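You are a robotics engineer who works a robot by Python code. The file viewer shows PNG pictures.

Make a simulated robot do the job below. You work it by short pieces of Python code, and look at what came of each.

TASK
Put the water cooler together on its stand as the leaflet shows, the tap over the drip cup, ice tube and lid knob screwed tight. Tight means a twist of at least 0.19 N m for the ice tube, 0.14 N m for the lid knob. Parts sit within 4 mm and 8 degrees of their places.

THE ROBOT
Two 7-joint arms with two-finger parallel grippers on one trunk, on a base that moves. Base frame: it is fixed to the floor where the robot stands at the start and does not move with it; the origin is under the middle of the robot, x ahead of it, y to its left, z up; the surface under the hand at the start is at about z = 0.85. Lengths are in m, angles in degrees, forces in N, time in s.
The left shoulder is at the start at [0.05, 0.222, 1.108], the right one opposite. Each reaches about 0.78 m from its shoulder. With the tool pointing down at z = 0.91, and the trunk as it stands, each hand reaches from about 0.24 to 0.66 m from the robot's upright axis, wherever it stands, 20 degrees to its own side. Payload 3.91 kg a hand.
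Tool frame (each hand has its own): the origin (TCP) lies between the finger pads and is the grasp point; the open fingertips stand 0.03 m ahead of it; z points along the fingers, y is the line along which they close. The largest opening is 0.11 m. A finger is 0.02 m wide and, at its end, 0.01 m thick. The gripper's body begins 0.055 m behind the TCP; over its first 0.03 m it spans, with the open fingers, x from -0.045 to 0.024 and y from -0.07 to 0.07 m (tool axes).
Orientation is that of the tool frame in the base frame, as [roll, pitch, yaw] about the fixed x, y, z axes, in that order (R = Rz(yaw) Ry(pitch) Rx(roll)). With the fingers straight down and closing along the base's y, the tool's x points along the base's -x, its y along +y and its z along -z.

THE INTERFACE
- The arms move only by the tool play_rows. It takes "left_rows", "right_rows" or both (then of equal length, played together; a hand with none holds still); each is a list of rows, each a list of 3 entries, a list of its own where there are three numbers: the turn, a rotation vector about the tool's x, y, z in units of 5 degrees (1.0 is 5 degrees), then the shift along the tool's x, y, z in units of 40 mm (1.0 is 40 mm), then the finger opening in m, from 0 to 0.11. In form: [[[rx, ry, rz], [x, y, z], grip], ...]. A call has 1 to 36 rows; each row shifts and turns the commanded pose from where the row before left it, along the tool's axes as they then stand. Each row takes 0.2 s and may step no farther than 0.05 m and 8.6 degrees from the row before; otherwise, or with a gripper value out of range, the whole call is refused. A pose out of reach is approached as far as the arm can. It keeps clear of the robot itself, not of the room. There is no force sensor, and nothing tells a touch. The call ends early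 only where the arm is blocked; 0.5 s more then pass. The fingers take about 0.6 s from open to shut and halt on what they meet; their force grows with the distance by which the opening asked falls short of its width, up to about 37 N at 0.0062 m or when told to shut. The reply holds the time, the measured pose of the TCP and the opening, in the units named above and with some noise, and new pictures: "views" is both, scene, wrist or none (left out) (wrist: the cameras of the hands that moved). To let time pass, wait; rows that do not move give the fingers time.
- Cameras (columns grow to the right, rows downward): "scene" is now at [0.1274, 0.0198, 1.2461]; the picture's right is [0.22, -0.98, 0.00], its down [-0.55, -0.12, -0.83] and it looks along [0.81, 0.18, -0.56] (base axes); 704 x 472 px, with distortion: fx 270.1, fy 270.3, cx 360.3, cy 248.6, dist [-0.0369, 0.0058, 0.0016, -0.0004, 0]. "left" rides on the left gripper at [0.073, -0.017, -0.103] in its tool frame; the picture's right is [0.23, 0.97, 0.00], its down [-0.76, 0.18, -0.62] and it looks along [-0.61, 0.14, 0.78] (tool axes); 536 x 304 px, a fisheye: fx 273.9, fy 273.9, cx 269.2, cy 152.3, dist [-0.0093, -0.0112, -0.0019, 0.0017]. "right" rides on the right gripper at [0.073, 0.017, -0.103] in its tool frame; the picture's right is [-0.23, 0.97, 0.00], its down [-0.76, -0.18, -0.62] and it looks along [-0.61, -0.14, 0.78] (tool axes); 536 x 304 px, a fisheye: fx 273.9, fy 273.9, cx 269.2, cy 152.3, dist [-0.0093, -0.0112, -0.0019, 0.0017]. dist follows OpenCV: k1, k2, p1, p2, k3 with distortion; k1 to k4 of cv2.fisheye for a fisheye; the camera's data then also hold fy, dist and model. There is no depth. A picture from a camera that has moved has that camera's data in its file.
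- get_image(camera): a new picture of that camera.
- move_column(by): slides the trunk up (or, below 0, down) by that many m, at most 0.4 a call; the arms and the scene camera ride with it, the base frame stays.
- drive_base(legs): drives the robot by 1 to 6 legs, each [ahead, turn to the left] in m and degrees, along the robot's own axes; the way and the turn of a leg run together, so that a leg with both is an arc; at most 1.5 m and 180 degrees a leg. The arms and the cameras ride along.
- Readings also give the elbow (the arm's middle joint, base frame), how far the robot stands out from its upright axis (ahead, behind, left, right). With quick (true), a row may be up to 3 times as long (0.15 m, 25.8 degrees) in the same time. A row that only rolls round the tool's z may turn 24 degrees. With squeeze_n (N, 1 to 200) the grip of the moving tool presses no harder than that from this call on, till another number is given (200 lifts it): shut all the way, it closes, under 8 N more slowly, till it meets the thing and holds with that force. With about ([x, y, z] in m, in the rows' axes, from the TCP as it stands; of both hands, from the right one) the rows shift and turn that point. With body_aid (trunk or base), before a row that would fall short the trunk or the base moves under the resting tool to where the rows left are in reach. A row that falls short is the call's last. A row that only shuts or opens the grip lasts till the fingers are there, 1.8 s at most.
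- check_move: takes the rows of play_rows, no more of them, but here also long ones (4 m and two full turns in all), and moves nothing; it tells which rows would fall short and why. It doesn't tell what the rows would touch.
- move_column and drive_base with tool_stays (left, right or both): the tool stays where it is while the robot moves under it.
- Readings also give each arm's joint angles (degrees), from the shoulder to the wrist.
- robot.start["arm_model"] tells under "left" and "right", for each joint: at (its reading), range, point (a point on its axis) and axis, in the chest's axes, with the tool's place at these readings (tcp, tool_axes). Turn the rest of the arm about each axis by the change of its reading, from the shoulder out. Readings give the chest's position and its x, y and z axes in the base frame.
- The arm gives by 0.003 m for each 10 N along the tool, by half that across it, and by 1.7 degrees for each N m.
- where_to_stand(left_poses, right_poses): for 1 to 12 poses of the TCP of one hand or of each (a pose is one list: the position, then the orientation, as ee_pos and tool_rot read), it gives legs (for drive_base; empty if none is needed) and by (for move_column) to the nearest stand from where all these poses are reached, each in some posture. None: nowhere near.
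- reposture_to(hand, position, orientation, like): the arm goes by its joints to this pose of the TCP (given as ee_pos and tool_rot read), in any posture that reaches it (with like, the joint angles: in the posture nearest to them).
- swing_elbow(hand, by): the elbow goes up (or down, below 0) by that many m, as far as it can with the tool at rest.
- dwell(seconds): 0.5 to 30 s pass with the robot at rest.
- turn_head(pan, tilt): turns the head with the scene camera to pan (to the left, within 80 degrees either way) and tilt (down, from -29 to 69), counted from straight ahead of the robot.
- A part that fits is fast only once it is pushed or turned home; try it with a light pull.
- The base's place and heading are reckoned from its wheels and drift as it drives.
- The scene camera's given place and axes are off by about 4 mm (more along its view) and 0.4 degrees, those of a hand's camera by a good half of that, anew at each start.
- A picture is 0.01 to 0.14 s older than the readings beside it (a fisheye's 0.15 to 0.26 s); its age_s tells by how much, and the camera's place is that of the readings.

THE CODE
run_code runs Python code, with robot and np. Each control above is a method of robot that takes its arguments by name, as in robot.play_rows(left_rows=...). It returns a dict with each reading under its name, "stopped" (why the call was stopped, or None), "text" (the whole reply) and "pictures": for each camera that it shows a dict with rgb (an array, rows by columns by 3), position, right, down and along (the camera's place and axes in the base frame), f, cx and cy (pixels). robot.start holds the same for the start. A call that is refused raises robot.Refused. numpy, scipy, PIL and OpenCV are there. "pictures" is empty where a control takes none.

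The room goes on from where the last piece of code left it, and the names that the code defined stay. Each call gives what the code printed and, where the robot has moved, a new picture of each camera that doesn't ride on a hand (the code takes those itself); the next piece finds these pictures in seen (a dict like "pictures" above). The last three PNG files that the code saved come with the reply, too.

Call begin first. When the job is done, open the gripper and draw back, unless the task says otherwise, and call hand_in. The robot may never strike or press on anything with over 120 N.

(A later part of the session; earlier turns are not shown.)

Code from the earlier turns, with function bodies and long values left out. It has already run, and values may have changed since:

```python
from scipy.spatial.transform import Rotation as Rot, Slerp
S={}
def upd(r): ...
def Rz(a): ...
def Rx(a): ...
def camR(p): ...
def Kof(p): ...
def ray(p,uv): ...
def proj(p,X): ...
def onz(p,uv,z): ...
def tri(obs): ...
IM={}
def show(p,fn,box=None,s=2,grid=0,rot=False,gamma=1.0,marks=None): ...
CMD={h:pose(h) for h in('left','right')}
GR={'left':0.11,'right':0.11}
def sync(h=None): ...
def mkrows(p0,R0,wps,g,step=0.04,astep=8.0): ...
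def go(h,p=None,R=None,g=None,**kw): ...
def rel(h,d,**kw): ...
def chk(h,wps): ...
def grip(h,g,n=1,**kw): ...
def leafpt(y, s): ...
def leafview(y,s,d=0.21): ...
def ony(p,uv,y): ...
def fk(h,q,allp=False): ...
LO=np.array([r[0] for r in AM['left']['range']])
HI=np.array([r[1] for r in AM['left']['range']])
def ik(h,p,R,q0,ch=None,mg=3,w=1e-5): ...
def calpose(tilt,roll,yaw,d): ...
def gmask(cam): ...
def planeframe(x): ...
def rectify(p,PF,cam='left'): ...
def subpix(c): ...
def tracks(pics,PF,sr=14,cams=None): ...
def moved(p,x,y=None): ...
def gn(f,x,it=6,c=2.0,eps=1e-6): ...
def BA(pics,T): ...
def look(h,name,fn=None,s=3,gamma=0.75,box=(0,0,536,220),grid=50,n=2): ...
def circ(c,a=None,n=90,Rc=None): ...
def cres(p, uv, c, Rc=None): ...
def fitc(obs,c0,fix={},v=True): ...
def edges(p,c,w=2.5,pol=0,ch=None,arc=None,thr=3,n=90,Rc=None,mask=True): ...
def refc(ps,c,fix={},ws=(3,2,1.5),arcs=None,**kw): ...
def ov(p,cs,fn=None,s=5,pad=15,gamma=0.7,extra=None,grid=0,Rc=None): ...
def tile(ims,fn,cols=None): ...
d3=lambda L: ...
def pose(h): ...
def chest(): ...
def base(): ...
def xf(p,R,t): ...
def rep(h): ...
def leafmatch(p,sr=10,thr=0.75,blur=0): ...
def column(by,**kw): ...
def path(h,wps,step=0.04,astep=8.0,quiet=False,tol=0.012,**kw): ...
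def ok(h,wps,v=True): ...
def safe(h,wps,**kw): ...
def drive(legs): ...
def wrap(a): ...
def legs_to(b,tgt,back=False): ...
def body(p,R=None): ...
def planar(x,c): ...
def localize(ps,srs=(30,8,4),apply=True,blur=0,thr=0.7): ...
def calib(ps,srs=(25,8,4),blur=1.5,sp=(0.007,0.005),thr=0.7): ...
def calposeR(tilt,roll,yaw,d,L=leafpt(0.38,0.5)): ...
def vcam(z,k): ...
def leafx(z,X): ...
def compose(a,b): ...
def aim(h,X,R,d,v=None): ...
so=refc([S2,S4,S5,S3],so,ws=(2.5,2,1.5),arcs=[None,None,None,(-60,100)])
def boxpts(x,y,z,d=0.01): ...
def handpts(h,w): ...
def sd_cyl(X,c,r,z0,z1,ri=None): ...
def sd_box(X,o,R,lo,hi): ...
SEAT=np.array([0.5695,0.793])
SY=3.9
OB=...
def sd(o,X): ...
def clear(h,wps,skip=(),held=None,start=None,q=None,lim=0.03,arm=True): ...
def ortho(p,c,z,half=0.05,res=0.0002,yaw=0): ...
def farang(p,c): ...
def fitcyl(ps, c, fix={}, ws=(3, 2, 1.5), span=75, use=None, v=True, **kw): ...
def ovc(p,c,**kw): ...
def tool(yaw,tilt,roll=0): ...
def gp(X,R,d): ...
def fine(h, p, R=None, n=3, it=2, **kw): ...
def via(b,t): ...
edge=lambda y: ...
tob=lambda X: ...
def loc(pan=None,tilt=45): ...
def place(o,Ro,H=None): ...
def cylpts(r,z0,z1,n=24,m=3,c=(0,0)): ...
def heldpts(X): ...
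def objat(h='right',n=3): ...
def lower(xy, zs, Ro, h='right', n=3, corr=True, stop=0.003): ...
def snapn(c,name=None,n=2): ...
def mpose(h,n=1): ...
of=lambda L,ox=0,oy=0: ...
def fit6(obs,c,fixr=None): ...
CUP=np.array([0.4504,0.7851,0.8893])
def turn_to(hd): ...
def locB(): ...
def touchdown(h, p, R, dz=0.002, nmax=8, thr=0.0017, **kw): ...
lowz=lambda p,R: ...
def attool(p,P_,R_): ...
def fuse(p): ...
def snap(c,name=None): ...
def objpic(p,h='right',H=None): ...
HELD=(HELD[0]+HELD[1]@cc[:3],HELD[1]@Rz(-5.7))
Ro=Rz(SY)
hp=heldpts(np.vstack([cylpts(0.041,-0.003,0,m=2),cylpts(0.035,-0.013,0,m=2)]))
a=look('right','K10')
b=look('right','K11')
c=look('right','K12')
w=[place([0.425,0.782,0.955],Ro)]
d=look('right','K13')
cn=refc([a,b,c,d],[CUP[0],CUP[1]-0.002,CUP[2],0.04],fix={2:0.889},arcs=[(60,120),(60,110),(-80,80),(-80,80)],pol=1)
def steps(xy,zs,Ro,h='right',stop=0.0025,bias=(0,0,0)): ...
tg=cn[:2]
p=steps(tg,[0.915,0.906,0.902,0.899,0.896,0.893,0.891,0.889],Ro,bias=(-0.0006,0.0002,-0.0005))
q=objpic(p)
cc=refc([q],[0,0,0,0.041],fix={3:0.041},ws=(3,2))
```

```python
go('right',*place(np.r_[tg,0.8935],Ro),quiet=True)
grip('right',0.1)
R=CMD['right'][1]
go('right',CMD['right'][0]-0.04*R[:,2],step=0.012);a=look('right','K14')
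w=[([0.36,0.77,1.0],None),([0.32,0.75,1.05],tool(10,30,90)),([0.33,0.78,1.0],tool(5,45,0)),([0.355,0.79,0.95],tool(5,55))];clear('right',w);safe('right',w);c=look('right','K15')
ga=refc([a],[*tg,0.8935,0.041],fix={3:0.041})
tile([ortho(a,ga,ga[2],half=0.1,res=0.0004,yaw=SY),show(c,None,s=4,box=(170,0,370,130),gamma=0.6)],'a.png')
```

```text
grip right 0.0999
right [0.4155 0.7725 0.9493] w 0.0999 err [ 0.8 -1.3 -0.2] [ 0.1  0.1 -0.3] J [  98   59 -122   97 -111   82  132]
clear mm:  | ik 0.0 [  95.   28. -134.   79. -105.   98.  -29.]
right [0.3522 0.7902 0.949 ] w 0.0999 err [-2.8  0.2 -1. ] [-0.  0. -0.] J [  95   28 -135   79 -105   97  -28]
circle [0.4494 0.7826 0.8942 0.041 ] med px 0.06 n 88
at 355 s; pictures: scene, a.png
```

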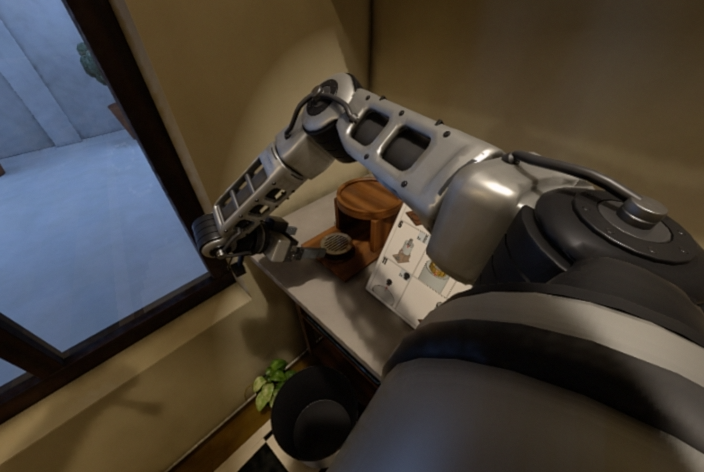

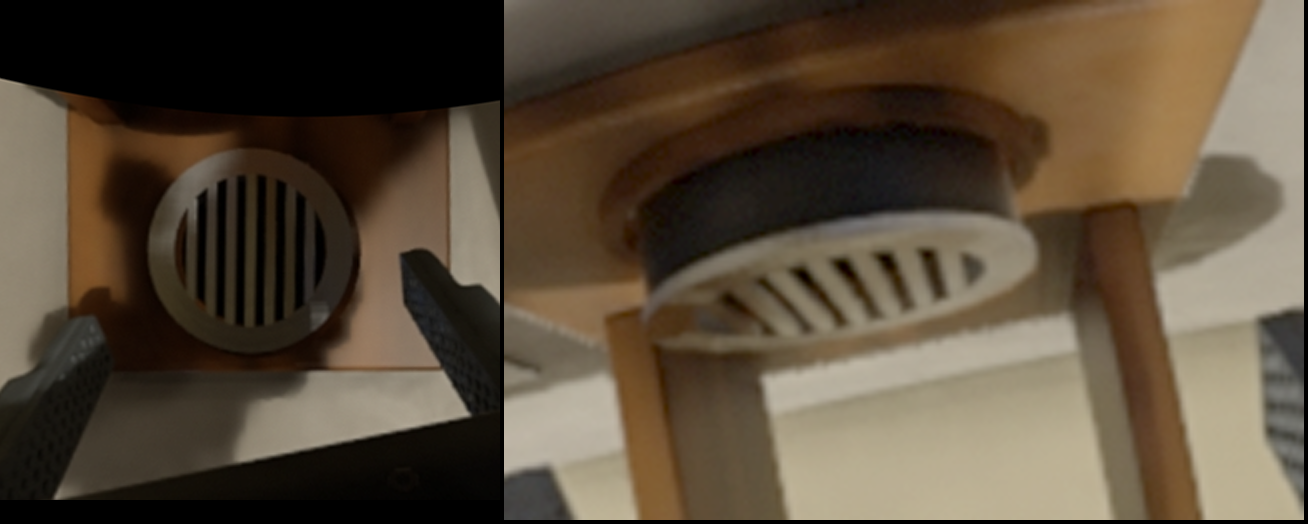

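```python
OB['cup']=('c',CUP[:2],0.041,0.85,0.894)
w=[([0.35,0.77,1.02],tool(10,35)),([0.33,0.70,1.18],tool(50,25)),body([0.36,-0.2,1.24],tool(-20,25))]
clear('right',w);safe('right',w)
turn_to(15);p=loc(pan=10)
w=[aim('right',[0.53,-0.17,0.95],tool(-20,12),0.33)];print(w[0][0]);clear('right',w);safe('right',w);look('right','J1','a.png')
w=[([0.62,-0.1,1.16],tool(-30,0)),aim('right',[0.61,-0.13,0.89],tool(-60,-5),0.33)];print(w[1][0]);clear('right',w);safe('right',w);look('right','J2','b.png')
```

```text
clear mm:  | ik 0.0 [ 139.   51. -103.  126.  -75.   95.  -89.]
right [0.2195 0.6405 1.2392] w 0.0999 err [-1.8  0.2 -0.8] [-0.  -0.   0.1] J [ 138   51 -102  127  -76   95  -88]
drive None  [ 0.1099  0.2455 13.7872]
loc dx,dy mm [-1.3505  0.7263] deg 1.717 n 266 med 0.08
base [ 0.1085  0.2462 15.5046]
[ 0.4597 -0.1344  1.1454]
clear mm:  | ik 0.0 [ 124.  114.  -91.  131.  -90.  114. -129.]
right [ 0.458  -0.1337  1.1439] w 0.0999 err [-1.7  0.6 -1.5] [0.  0.3 0.1] J [ 123  114  -90  132  -90  114 -129]
[ 0.6093 -0.1099  1.0997]
clear mm:  | ik 0.0 [ 110.   83. -102.   93.  -82.   98.  -95.]
right [ 0.6087 -0.11    1.0986] w 0.0999 err [-0.6 -0.1 -1.1] [-0.1  0.2 -0.3] J [ 99  84 -90  93 -84 100 -94]
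at 371 s; pictures: scene, a.png, b.png
```

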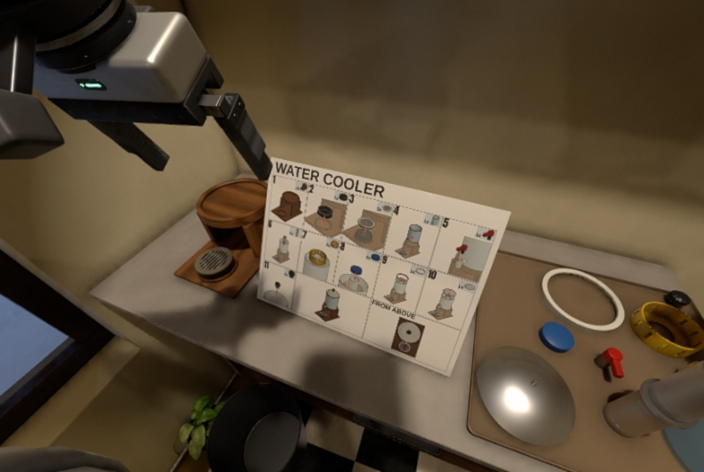

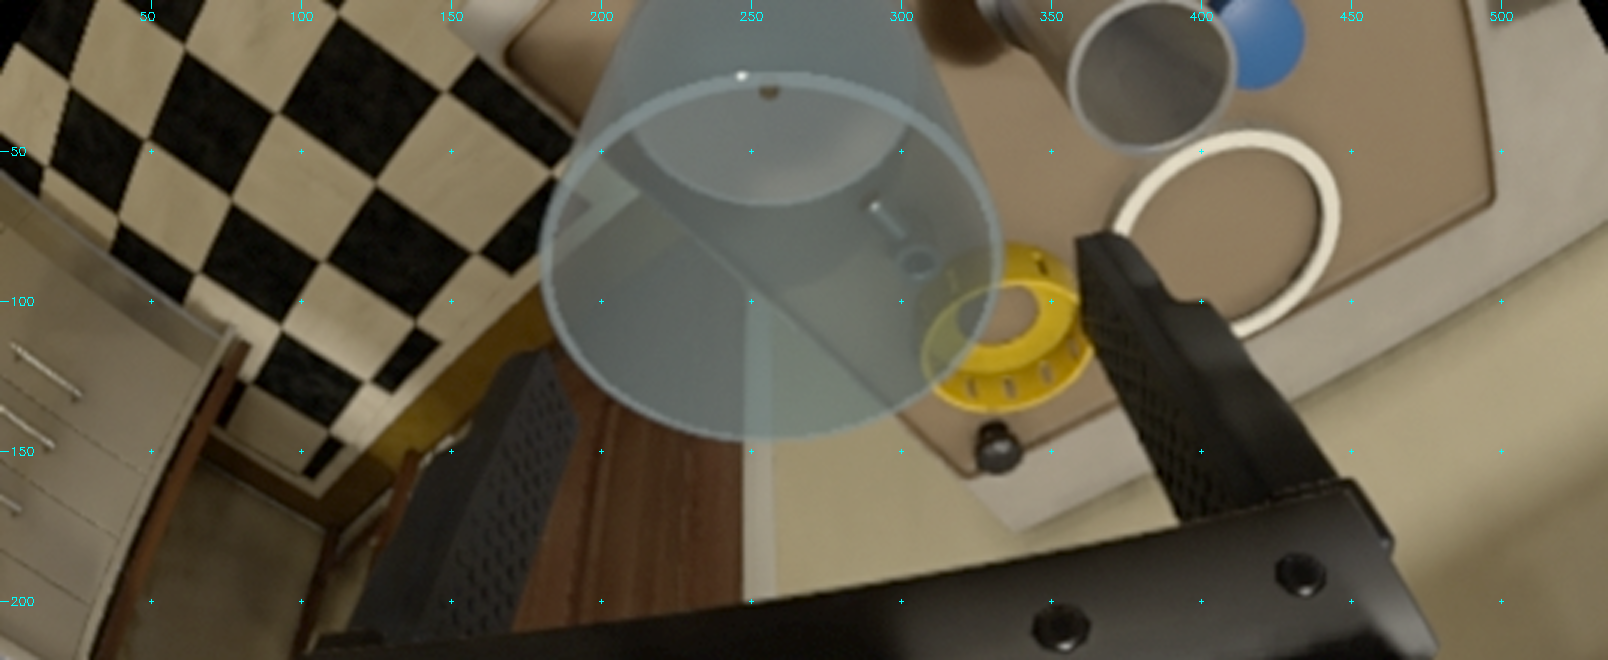

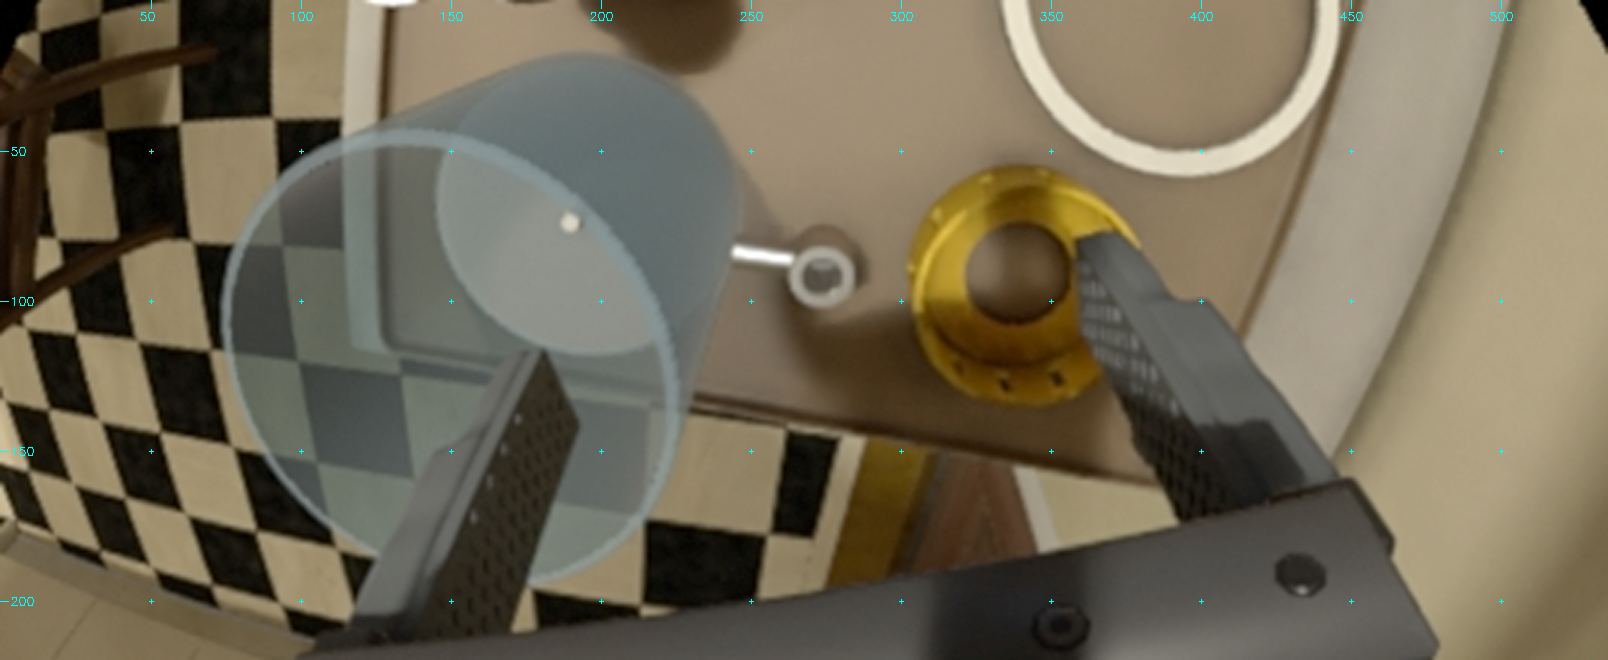

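```python
OB['tap']=('c',(0.618,-0.146),0.015,0.85,0.905)
w=[([0.66,-0.05,1.1],tool(-80,10)),aim('right',[0.61,-0.14,0.88],tool(-90,30),0.25)];print(w[1][0]);clear('right',w);safe('right',w);look('right','J3','a.png')
J1,J2,J3=IM['J1'],IM['J2'],IM['J3']
jr=fitc([(J1,d3([(539,260),(600,125),(780,71),(930,125),(1003,265),(910,400),(760,442),(620,392)])),(J2,d3([(221,320),(290,170),(410,128),(600,210),(683,400),(620,545),(300,495)]))],[0.514,-0.176,1.02,0.076])
jr=refc([J1,J2],jr,ws=(1.5,1.2))
print('stud',tri([(J1,d3((770,90))),(J2,d3((570,222)))]))
print('tap',tri([(J1,d3((918,262))),(J2,d3((821,277)))]))
```

```text
[ 0.613  -0.0657  0.9897]
clear mm: tube/body 15, tube/fing 18, jar/fing 19 | ik 0.0 [  88.   66. -103.  101. -112.  100.  -38.]
right [ 0.6131 -0.0645  0.987 ] w 0.0999 err [ 0.1  1.2 -2.7] [-0.3 -0.1  0.2] J [  91   66 -107  102 -111   99  -37]
circle [ 0.5125 -0.1768  1.0202  0.0753] med px 0.3 n 15
circle [ 0.512  -0.1761  1.0221  0.075 ] med px 0.23 n 140
stud (array([ 0.5119, -0.1757,  0.8693]), [array([-0.3,  0.3]), array([ 0. , -0.5])])
tap (array([ 0.6233, -0.1611,  0.8949]), [array([-0.3,  0.4]), array([ 0. , -0.6])])
at 374 s; pictures: scene, a.png
```

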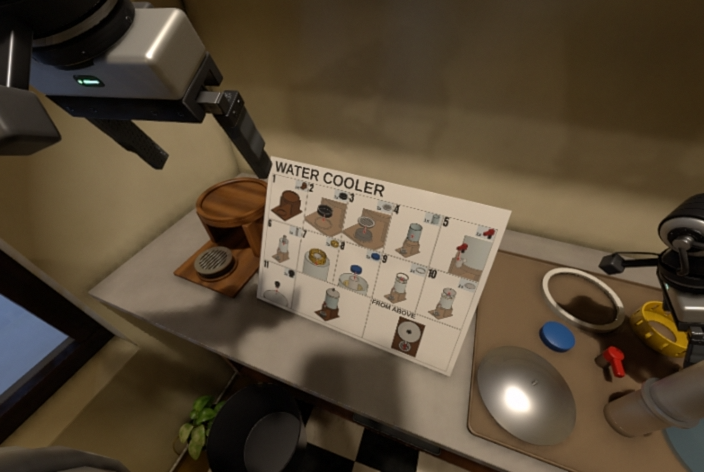

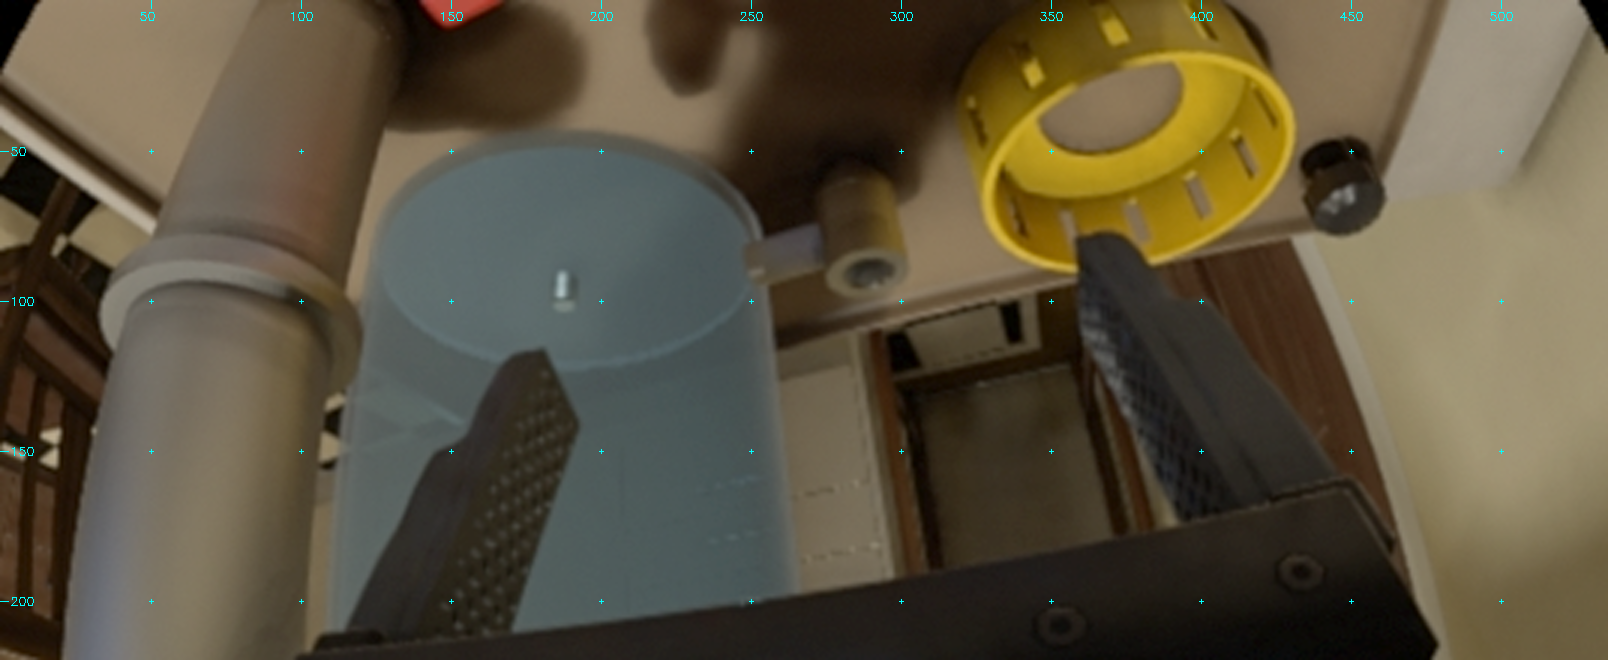

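```python
J3=IM['J3']
tp,e=tri([(J1,d3((918,262))),(J2,d3((821,277))),(J3,d3((867,272)))]);print('tap',tp,e)
print('stud top',tri([(J1,d3((770,90))),(J2,d3((570,222))),(J3,d3((564,304)))]))
tapc=refc([J2,J3],[*tp,0.0115],ws=(2,1.5),arcs=[None,(180,360)])
jb=refc([J2,J3],[*jr[:2],0.855,0.075],fix={2:0.855},ws=(2,1.5),arcs=[(20,160),(30,150)])
JAR0=np.r_[jr[:2],0.855];TA=np.degrees(np.arctan2(*(tapc[:2]-jr[:2])[::-1]));print('tap angle',TA,np.linalg.norm(tapc[:2]-jr[:2]))
OB['jar']=('c',jr[:2],0.075,0.85,1.022,0.071);OB['tap']=('c',tapc[:2],0.013,0.85,0.897)
def run(h,w,mn=0.012,skip=(),held=None,**kw):
    d=clear(h,w,skip=skip,held=held)
    if d<mn: raise RuntimeError('too close')
    return safe(h,w,**kw)
def clear_turn(hd,held=None):
    b=base();c,C=chest();o=np.r_[b[:2],0];best={}
    for h in('left','right'):
        p,R=CMD[h];pts=[c+C@x for x in fk(h,S[h+'_joint angles'],True)[2]]
        Pp={k:(p+v@R.T,0) for k,v in handpts(h,max(GR[h],0.02)).items()};Pp['arm']=(np.vstack([np.linspace(pts[3],pts[5],10),np.linspace(pts[1],pts[3],10)]),0.06)
        if held is not None and h=='right': Pp['held']=(p+held@R.T,0)
        for a in np.linspace(0,wrap(hd-b[2])*1.03,40):
            for k,(X,r) in Pp.items():
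                Y=(X-o)@Rz(a).T+o
                for on,ob in OB.items():
                    d=sd(ob,Y).min()-r
                    if d<best.get((on,h+k),9): best[(on,h+k)]=d
    print('turn clear:',', '.join(f'{a}/{b} {d*1000:.0f}' for (a,b),d in sorted(best.items(),key=lambda t:t[1])[:4]));return min(best.values())
ga=32;u=np.array([np.cos(np.radians(ga)),np.sin(np.radians(ga)),0])
G=np.r_[jr[:2],1.003]+0.073*u;R=tool(ga-90,0)
HELD=(R.T@(JAR0-G),R.T@Rz(TA))
jarpts=np.vstack([cylpts(0.075,0,0.167,m=6),cylpts(0.013,0.008,0.042,n=8,c=(0.112,0))]);hp=heldpts(jarpts)
w=[([0.64,-0.06,1.08],tool(-80,15)),(G+[0,0,0.07],R,0.04),(G,R)]
clear('right',w);print(ok('right',w))
w2=[(G+[0,0,0.06],R),(G+[0,0,0.21],R),(G+[0,0.08,0.27],R),body([0.38,-0.25,1.275],tool(-40,0))]
clear('right',w2,start=(G,R),skip=('jar','tap'),held=hp);print(ok('right',w+w2))
```

```text
tap [ 0.6224 -0.1606  0.8974] [array([-0.1,  0.8]), array([-0.5, -0.4]), array([-0.2, -0.7])]
stud top (array([ 0.5119, -0.1754,  0.8715]), [array([-0.1,  0.9]), array([-0.4, -0.2]), array([-0.5, -0.6])])
circle [ 0.6233 -0.1622  0.8936  0.0134] med px 0.35 n 154
circle [ 0.5117 -0.1771  0.855   0.0752] med px 0.65 n 144
tap angle 7.133645607817514 0.1121957392661057
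clear mm: jar/fing 17, tube/body 21, tube/fing 22 | ik 0.0 [  96.   92. -104.  102.  -92.   83.  -97.]
True
clear mm: tray/held 15, table/held 20, yellow/held 22, tube/held 29 | ik 0.0 [ 149.   49. -121.  101.  -52.  100.  -95.]
True
at 374 s; pictures: scene
```

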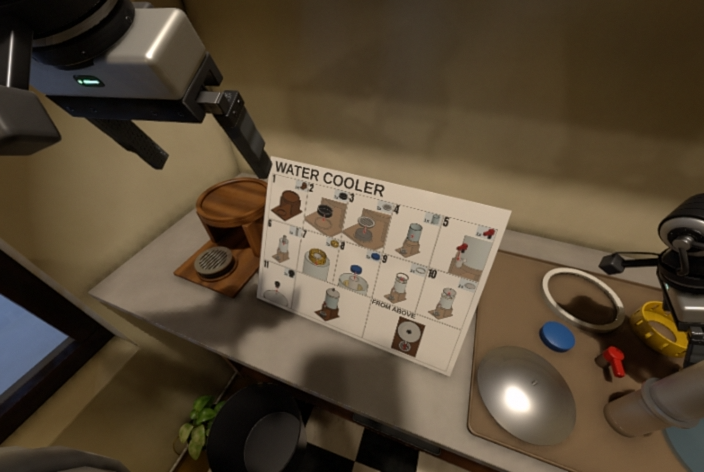

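```python
run('right',w[:2]);a=look('right','J4')
j2=refc([a],jr,fix={2:1.022},ws=(2.5,1.5))
G=np.r_[0.5*(jr[:2]+j2[:2]),1.003]+0.073*u
run('right',[(G,R)],step=0.015);a=look('right','J5')
grip('right',0.0,squeeze_n=200)
b=look('right','J6')
tile([show(q,None,s=2,box=(0,0,536,220),gamma=0.7,marks=[(proj(q,circ(jr)),(255,0,0)),(proj(q,circ(tapc,n=16)),(0,255,0)),(proj(q,circ(jb)),(0,0,255))]) for q in(a,b)],'b.png',1)
```

```text
clear mm: tube/body 21, tube/fing 22, jar/fing 22 | ik 0.0 [103.  93. -96. 102. -89.  96. -97.]
right [ 0.5729 -0.1367  1.073 ] w 0.0721 err [-0.9  0.7 -0. ] [ 0.3  0.1 -0.2] J [104  93 -97 103 -89  97 -96]
circle [ 0.5118 -0.1774  1.022   0.0757] med px 0.16 n 60
clear mm: jar/fing 17 | ik 0.0 [  98.   93. -105.  102.  -92.   84.  -97.]
right [ 0.5721 -0.1374  1.0028] w 0.04 err [-1.7  0.7 -0.2] [0.1 0.3 0.1] J [  96   93 -103  102  -91   84  -97]
grip right 0.0034
at 380 s; pictures: scene, b.png
```

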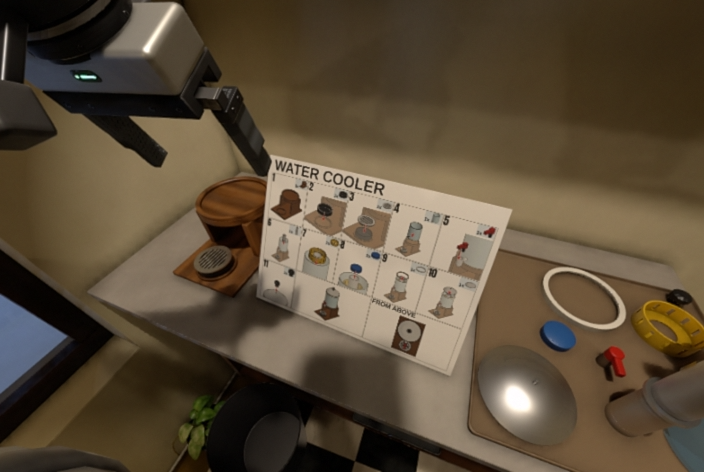

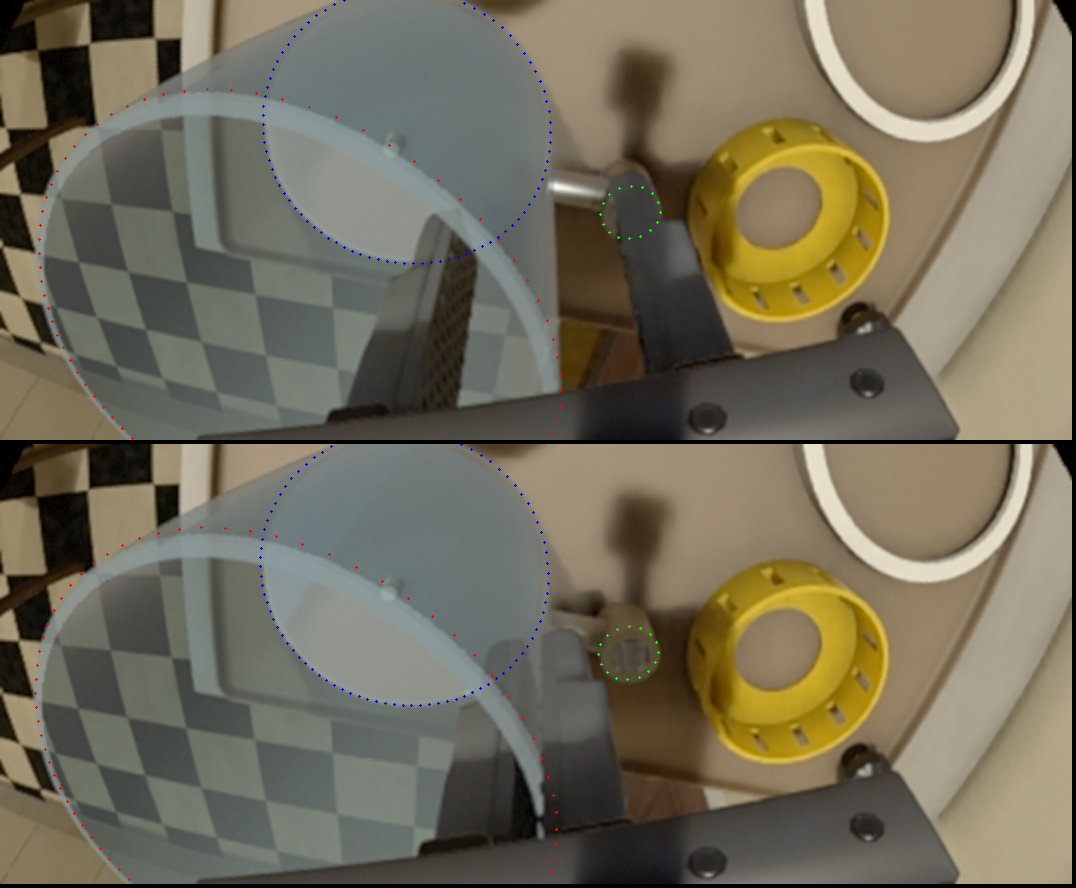

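```python
b=IM['J6'];HELD=(b['rightR'].T@(JAR0-b['rightP']),b['rightR'].T@Rz(TA))
rel('right',[0,0,0.05],step=0.008)
c=look('right','J7');q=objpic(c)
cs=[[0,0,0.167,0.075],[0,0,0,0.075],[0.1122,0,0.0405,0.013],[0,0,0.0165,0.004]]
show(q,'a.png',s=4,box=(0,0,360,220),gamma=0.7,marks=[(proj(q,circ(k,n=60 if k[3]>0.05 else 12)),(255,0,0)) for k in cs],grid=20)
```

```text
right [ 0.5734 -0.1374  1.0511] w 0.0038 err [-0.4  0.7 -1.9] [0.  0.4 0. ] J [ 99  93 -96 103 -90  93 -97]
at 383 s; pictures: scene, a.png
```

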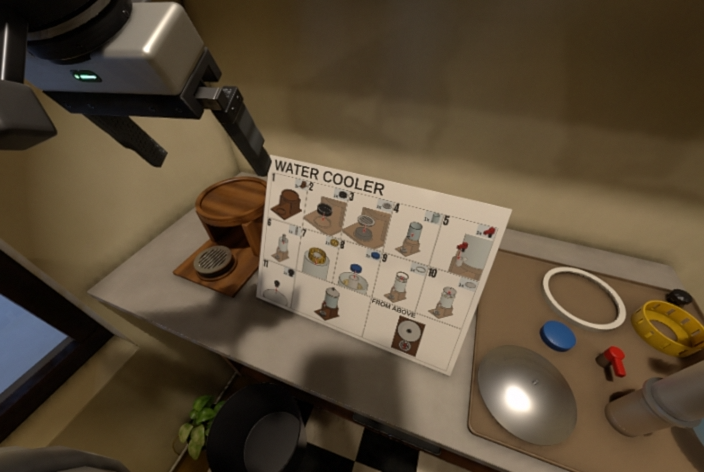

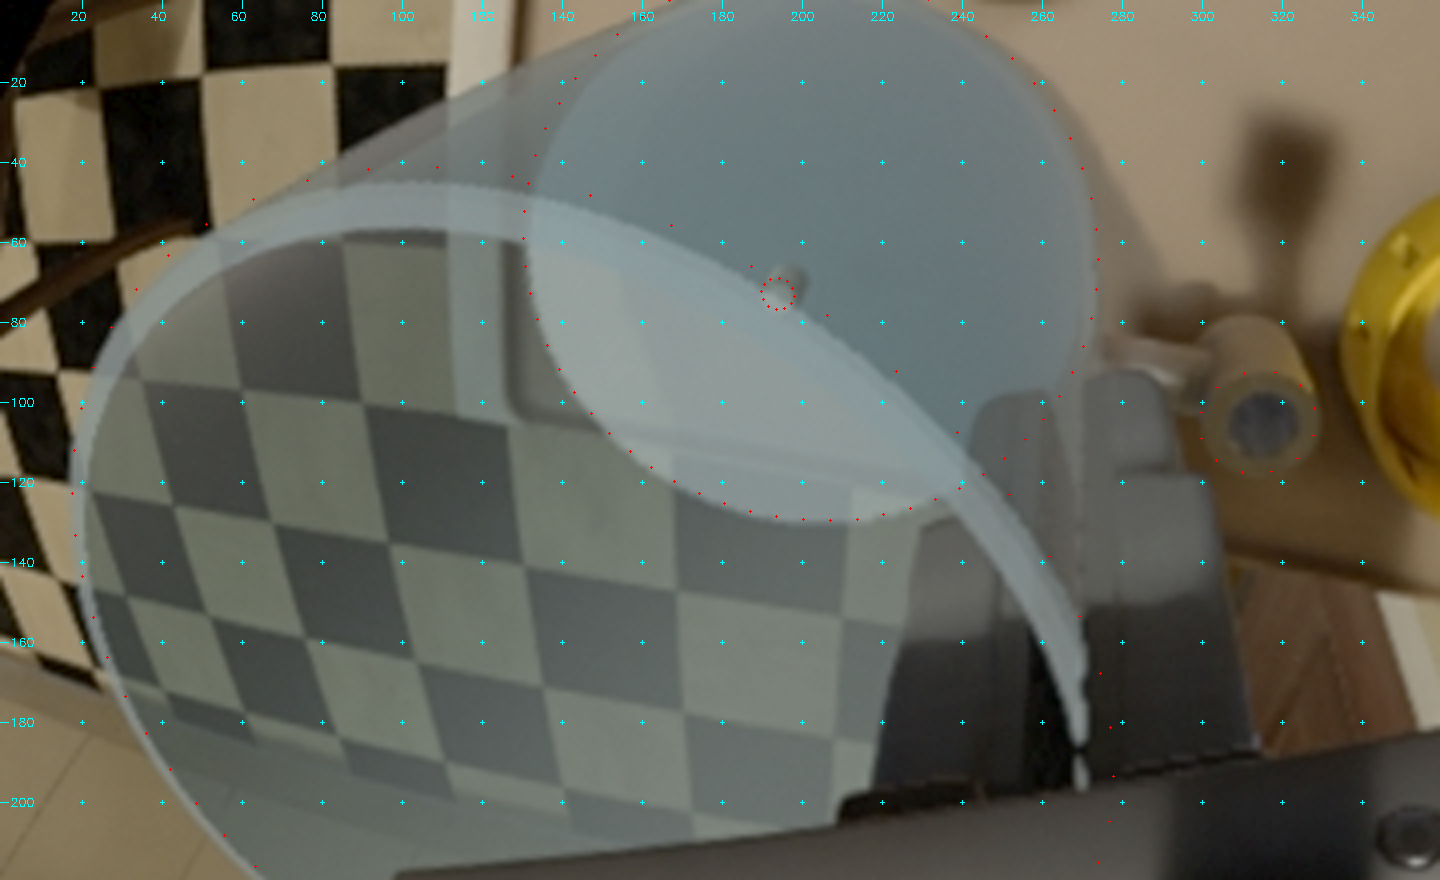

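```python
del OB['jar'],OB['tap']
hp=heldpts(jarpts)
w2=[(G+[0,0,0.21],R),(G+[0,0.08,0.27],R),body([0.38,-0.25,1.285],tool(-40,0))]
run('right',w2,held=hp,step=0.025,astep=5)
print(S['right_elbow'],S['stands out'])
clear_turn(105,hp)
```

```text
clear mm: tube/held 29 | ik 0.0 [ 150.   48. -122.  100.  -51.  101.  -96.]
right [0.5405 0.1066 1.2832] w 0.0038 err [-1.1 -0.2 -1.8] [0.2 0.5 0. ] J [ 147   50 -118  100  -52  102  -94]
[0.3946, -0.1227, 1.4] [0.43, 0.293, 0.54, 0.51]
turn clear: leaflet/rightheld 9, shelf/rightarm 87, tube/rightheld 97, shelf/rightwrist 99
at 387 s; pictures: scene
```

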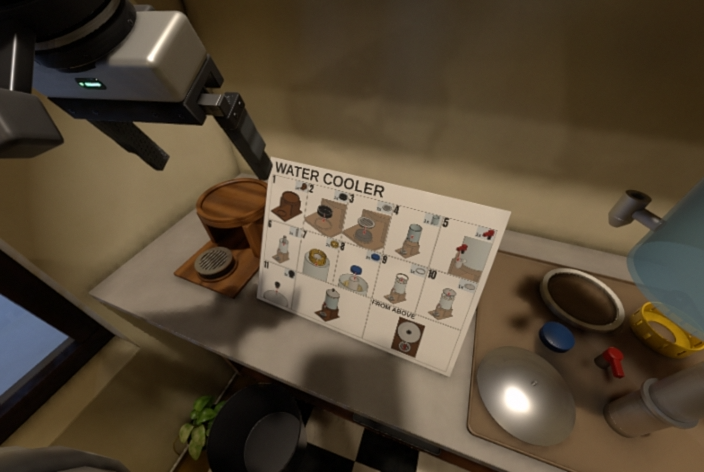

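```python
run('right',[body([0.37,-0.25,1.318],tool(-40,0))],held=hp,step=0.02)
d=clear_turn(105,hp);assert d>0.03
turn_to(105);p=locB()
Ro=Rz(SY+180)
w=[place([0.47,0.74,1.15],Ro),place([0.56,0.79,1.10],Ro),place([*SEAT,1.02],Ro),place([*SEAT,0.98],Ro)]
clear('right',w,held=hp);print(ok('right',w))
```

```text
clear mm:  | ik 0.0 [ 150.   48. -116.   97.  -50.  107.  -94.]
right [0.5319 0.104  1.3173] w 0.0038 err [-0.  -0.2 -0.7] [0.1 0.4 0. ] J [ 149   48 -115   97  -50  107  -94]
turn clear: leaflet/rightheld 41, shelf/rightarm 93, shelf/rightwrist 107, shelf/rightbody 113
drive None  [  0.1107   0.2469 105.6046]
loc dx,dy mm [ 1.2041 -0.5295] deg -1.797 n 103 med 0.11
base [  0.1119   0.2464 103.8077]
clear mm: seat/held -7, legs/held 16 | ik 0.0496 [ 116.   80. -105.   94.  -90.  100. -171.]
right hand would fall short: row 2, 3, 4 (row 2: joint 6, 7 at its end (1 is at the shoulder); short by 0.106 m and 0.0 degrees; another posture of the arm reaches the last pose; with body_aid the robot looks for a place from which the rows are in reach)
False
at 396 s; pictures: scene
```

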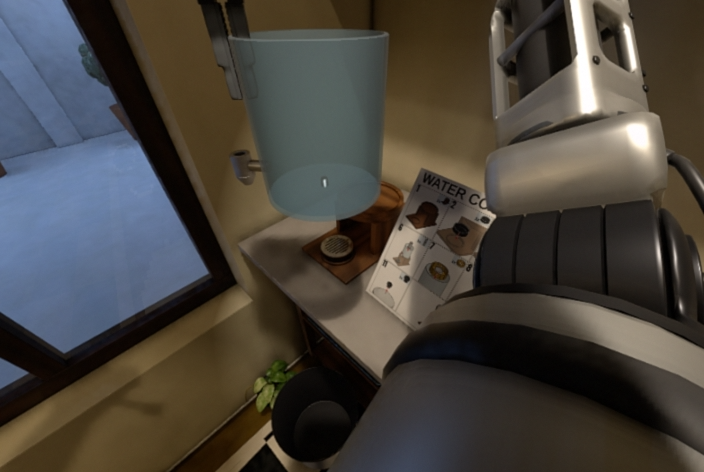

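```python
yaw0=np.degrees(np.arctan2(-CMD['right'][1][1,0],-CMD['right'][1][0,0]));Rf=place([0,0,0],Ro)[1];yawf=np.degrees(np.arctan2(-Rf[1,0],-Rf[0,0]));print(yaw0,yawf)
Pm=np.array([0.30,0.72,1.25])
w=[(Pm,tool(yaw0-20,0))]+[(Pm,tool(y,0)) for y in np.linspace(yaw0-20,yawf-360,5)[1:]]
w3=[place([0.50,0.78,1.10],Ro),place([*SEAT,1.03],Ro),place([*SEAT,0.99],Ro)]
clear('right',w+w3,held=hp);print(ok('right',w+w3))
run('right',w,held=hp,step=0.02,astep=5)
```

```text
63.90771762446732 118.7149530235251
clear mm: seat/held 3, legs/held 26 | ik 0.0581 [ 148.   72. -146.   84.  -75.   93.  169.]
right hand would fall short: row 5, 6, 7 (row 5: joint 3, 7 at its end (1 is at the shoulder); short by 0.0 m and 20.0 degrees; another posture of the arm reaches the last pose; with body_aid the robot looks for a place from which the rows are in reach)
False
clear mm:  | ik 0.0581 [ 151.   40. -146.   82.  -42.   94.  171.]
right hand would fall short: row 5 (row 5: joint 3, 7 at its end (1 is at the shoulder); short by 0.0 m and 20.0 degrees; another posture of the arm reaches the last pose; with body_aid the robot looks for a place from which the rows are in reach)
Traceback (most recent call last):
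  File "code72", line 7, in <module>
    run('right',w,held=hp,step=0.02,astep=5)
    ~~~^^^^^^^^^^^^^^^^^^^^^^^^^^^^^^^^^^^^^
  File "code67", line 12, in run
    return safe(h,w,**kw)
  File "code24", line 20, in safe
    if not ok(h,wps): raise RuntimeError('not in reach')
                      ^^^^^^^^^^^^^^^^^^^^^^^^^^^^^^^^^^
RuntimeError: not in reach
at 396 s; pictures: scene
```

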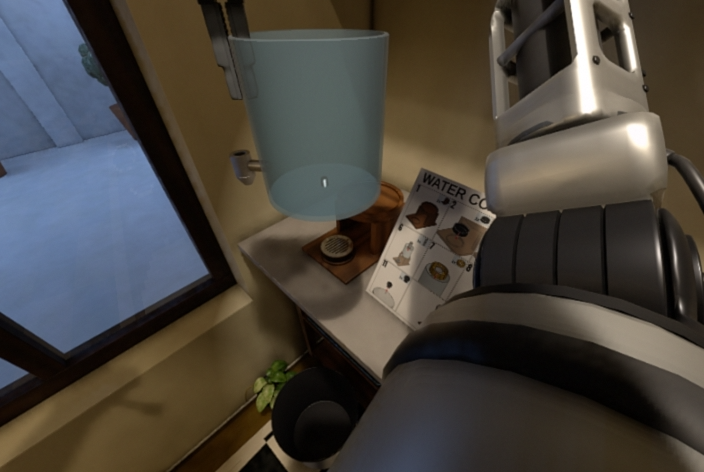

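```python
def postures(h,p,R,n=60,ch=None,seed=0,mg=1,show_=True):
    rng=np.random.default_rng(seed);out=[];c,C=ch or chest()
    for i in range(n):
        q,e=ik(h,p,R,rng.uniform(LO,HI),ch=ch,mg=mg,w=1e-6)
        if e<1e-3: out.append((q,c+C@fk(h,q,True)[2][3]))
    out.sort(key=lambda t:(np.sign(t[0][5]),np.sign(t[0][6]),t[1][2]))
    if show_:
        last=None
        for q,el in out:
            if last is None or np.abs(q-last).max()>8: print(q.round().astype(int),el.round(2));last=q
    return out
o=postures('right',*place([*SEAT,0.98],Ro))
```

```text
[  63   74  -39   84   79 -114  -10] [0.57 0.5  1.21]
[  86    0   69   84  -84 -110  -97] [0.26 0.64 1.22]
[  96   79  -81   84   89 -105   -9] [0.58 0.49 1.24]
[ 104   79  -91   84   91 -103   -9] [0.58 0.49 1.25]
[ 125   78 -116   84   96  -99  -10] [0.58 0.48 1.27]
[-40 105  44  84 101 -94 -10] [0.58 0.48 1.29]
[-27 110  25  84 108 -88 -12] [0.57 0.48 1.32]
[ 120   -1  110   84 -123  -76  -89] [0.27 0.6  1.38]
[-20 124   1  84 125 -74 -19] [0.54 0.48 1.39]
[-21 132  -7  84 135 -68 -24] [0.51 0.49 1.41]
[ 137   10  132   84 -152  -62  -72] [0.33 0.56 1.44]
[  63   74  -39   84 -101  114  170] [0.57 0.5  1.21]
[ 83   1  66  84 100 113  84] [0.27 0.64 1.21]
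[ 91  -2  75  84  90 105  83] [0.25 0.64 1.24]
[ 96  79 -81  84 -90 105 171] [0.58 0.49 1.25]
[ 91  -2  76  84  90 104  83] [0.25 0.64 1.25]
[107  79 -95  84 -88 103 171] [0.58 0.49 1.26]
[ 94  -3  79  84  86 101  83] [0.25 0.64 1.26]
[ 139   76 -135   84  -80   95  170] [0.58 0.48 1.29]
[103  -4  89  84  77  93  84] [0.25 0.63 1.3 ]
[ 147   73 -146   84  -76   92  169] [0.57 0.48 1.31]
[-32 107  33  84 -76  91 169] [0.57 0.48 1.31]
[-20 126   0  84 -53  73 160] [0.53 0.48 1.39]
[126   2 117  84  48  71  96] [0.28 0.59 1.4 ]
[-20 129  -4  84 -48  70 158] [0.52 0.48 1.4 ]
[135   8 130  84  32  63 105] [0.32 0.57 1.43]
[-23 140 -15  84 -33  63 149] [0.48 0.5  1.43]
[-25 146 -20  84 -22  60 142] [0.46 0.51 1.45]
[142  14 139  84  17  59 115] [0.36 0.55 1.45]
[146  19 144  84   7  58 122] [0.38 0.54 1.45]
at 396 s; pictures: none, as the robot has not moved
```

```python
turn_to(90);upd(robot.turn_head(pan=-42,tilt=42));p=snapn('scene');localize([p],srs=(45,10,4),blur=1.5)
yaw0=np.degrees(np.arctan2(-CMD['right'][1][1,0],-CMD['right'][1][0,0]))
Pm=np.array([0.33,0.70,1.27])
w=[(Pm,tool(yaw0-20,0))]+[(Pm,tool(y,0)) for y in np.linspace(yaw0-20,yawf-360+45,5)[1:]]
w3=[([0.47,0.77,1.22],tool(yawf+25,0)),place([*SEAT,1.04],Ro),place([*SEAT,0.99],Ro),place([*SEAT,0.975],Ro)]
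clear('right',w+w3[:-1],held=hp);print(ok('right',w+w3))
```

```text
drive None  [ 0.1141  0.2456 90.1077]
loc dx,dy mm [-0.4834  0.6335] deg 0.138 n 180 med 0.09
base [ 0.1136  0.2462 90.2453]
clear mm: seat/held 3, legs/held 26 | ik 0.0 [ 132.   43. -146.   70.  -54.   80.  160.]
True
at 400 s; pictures: scene
```

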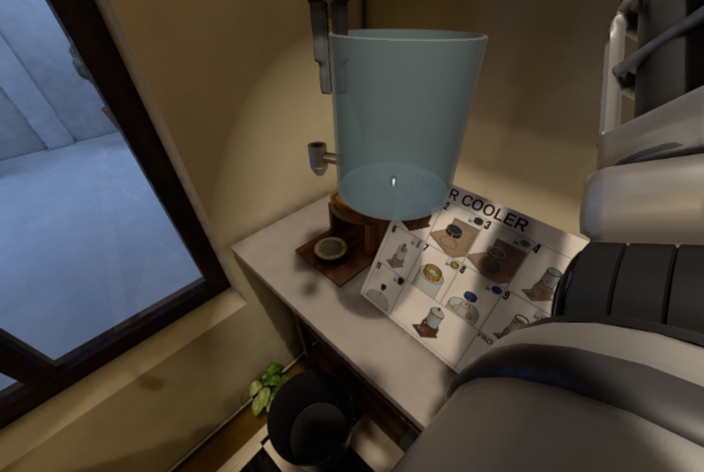

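```python
run('right',w,held=hp,step=0.02,astep=5)
run('right',w3[:2],held=hp,step=0.02,astep=4)
a=look('right','J8');q=objpic(a)
mk=lambda p,cs,col:[(proj(p,circ(k,n=60 if k[3]>0.03 else 12)),col) for k in cs]
show(q,'a.png',s=4,box=(0,0,400,220),gamma=0.6,marks=mk(q,cs,(255,0,0))+mk(a,[so,[*ga_[:2],0.8938,0.041]] if 0 else [so,[*CUP[:2],0.8938,0.041]],(0,255,0)))
```

```text
clear mm:  | ik 0.0 [ 152.   25. -146.   84.  -35.   85.  133.]
right [0.3293 0.699  1.2694] w 0.0038 err [-0.7 -1.  -0.6] [-0.   0.3  0.1] J [ 144   34 -129   84  -48   92  142]
clear mm:  | ik 0.0 [ 134.   42. -143.   65.  -54.   87.  159.]
right [0.5056 0.7579 1.1893] w 0.0038 err [-0.2 -0.7  1.3] [0.3 0.1 0.1] J [ 130   46 -132   66  -62   92  162]
at 416 s; pictures: scene, a.png
```

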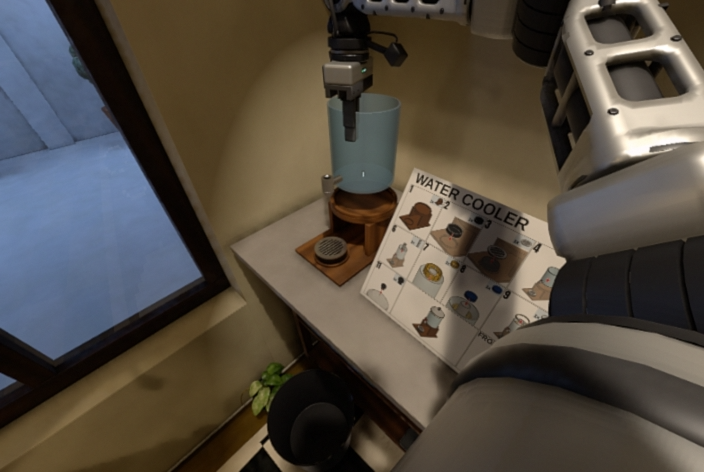

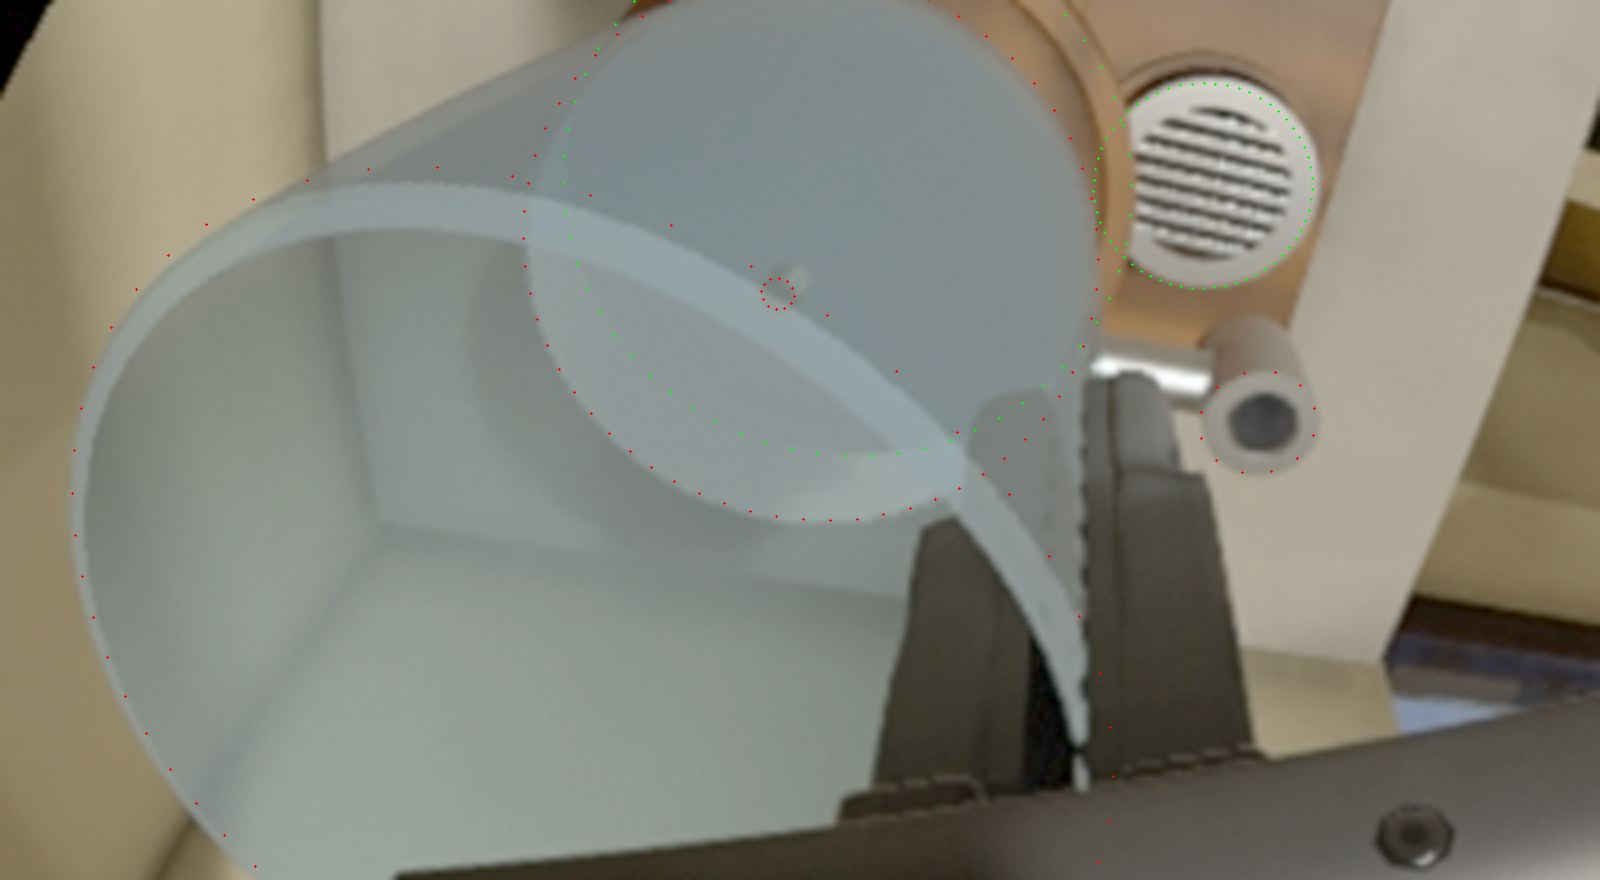

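```python
wl=[([0.1,0.62,1.15],tool(50,45)),aim('left',[0.53,0.79,1.0],tool(25,60),0.40)];print(wl[1][0])
run('left',wl)
run('right',[place([*SEAT,0.997],Ro)],held=hp,mn=0.005,step=0.012)
a=look('right','J9');b=look('left','J10')
Oj=a['rightP']+a['rightR']@HELD[0];print(Oj)
s2=refc([b],so,fix={2:so[2],3:so[3]},ws=(3,2),arcs=[(120,260)])
tile([ov(b,[so,[*Oj,0.075]],s=7,pad=25,gamma=0.6)],'b.png')
show(a,'a.png',s=5,box=(120,0,340,140),gamma=0.6,marks=mk(a,[so],(0,255,0))+mk(a,[[*Oj,0.075]],(255,0,0)))
```

```text
[0.2951 0.6639 1.0854]
clear mm:  | ik 0.0 [ 86.  10. -96. 102.  41. -36.  52.]
left [0.2955 0.6656 1.0852] w 0.1101 err [ 0.4  1.7 -0.2] [ 0.   0.  -0.2] J [ 85  10 -96 102  40 -36  52]
clear mm: seat/held 10 | ik 0.0 [ 125.   48. -132.   69.  -64.   86.  163.]
right [0.5055 0.7598 1.1464] w 0.0038 err [-0.3  1.1  1.4] [0.3 0.1 0.1] J [ 124   50 -127   69  -67   88  164]
[0.5685 0.7951 0.9978]
circle [0.5708 0.7924 0.9871 0.0862] med px 0.26 n 71
at 422 s; pictures: scene, b.png, a.png
```

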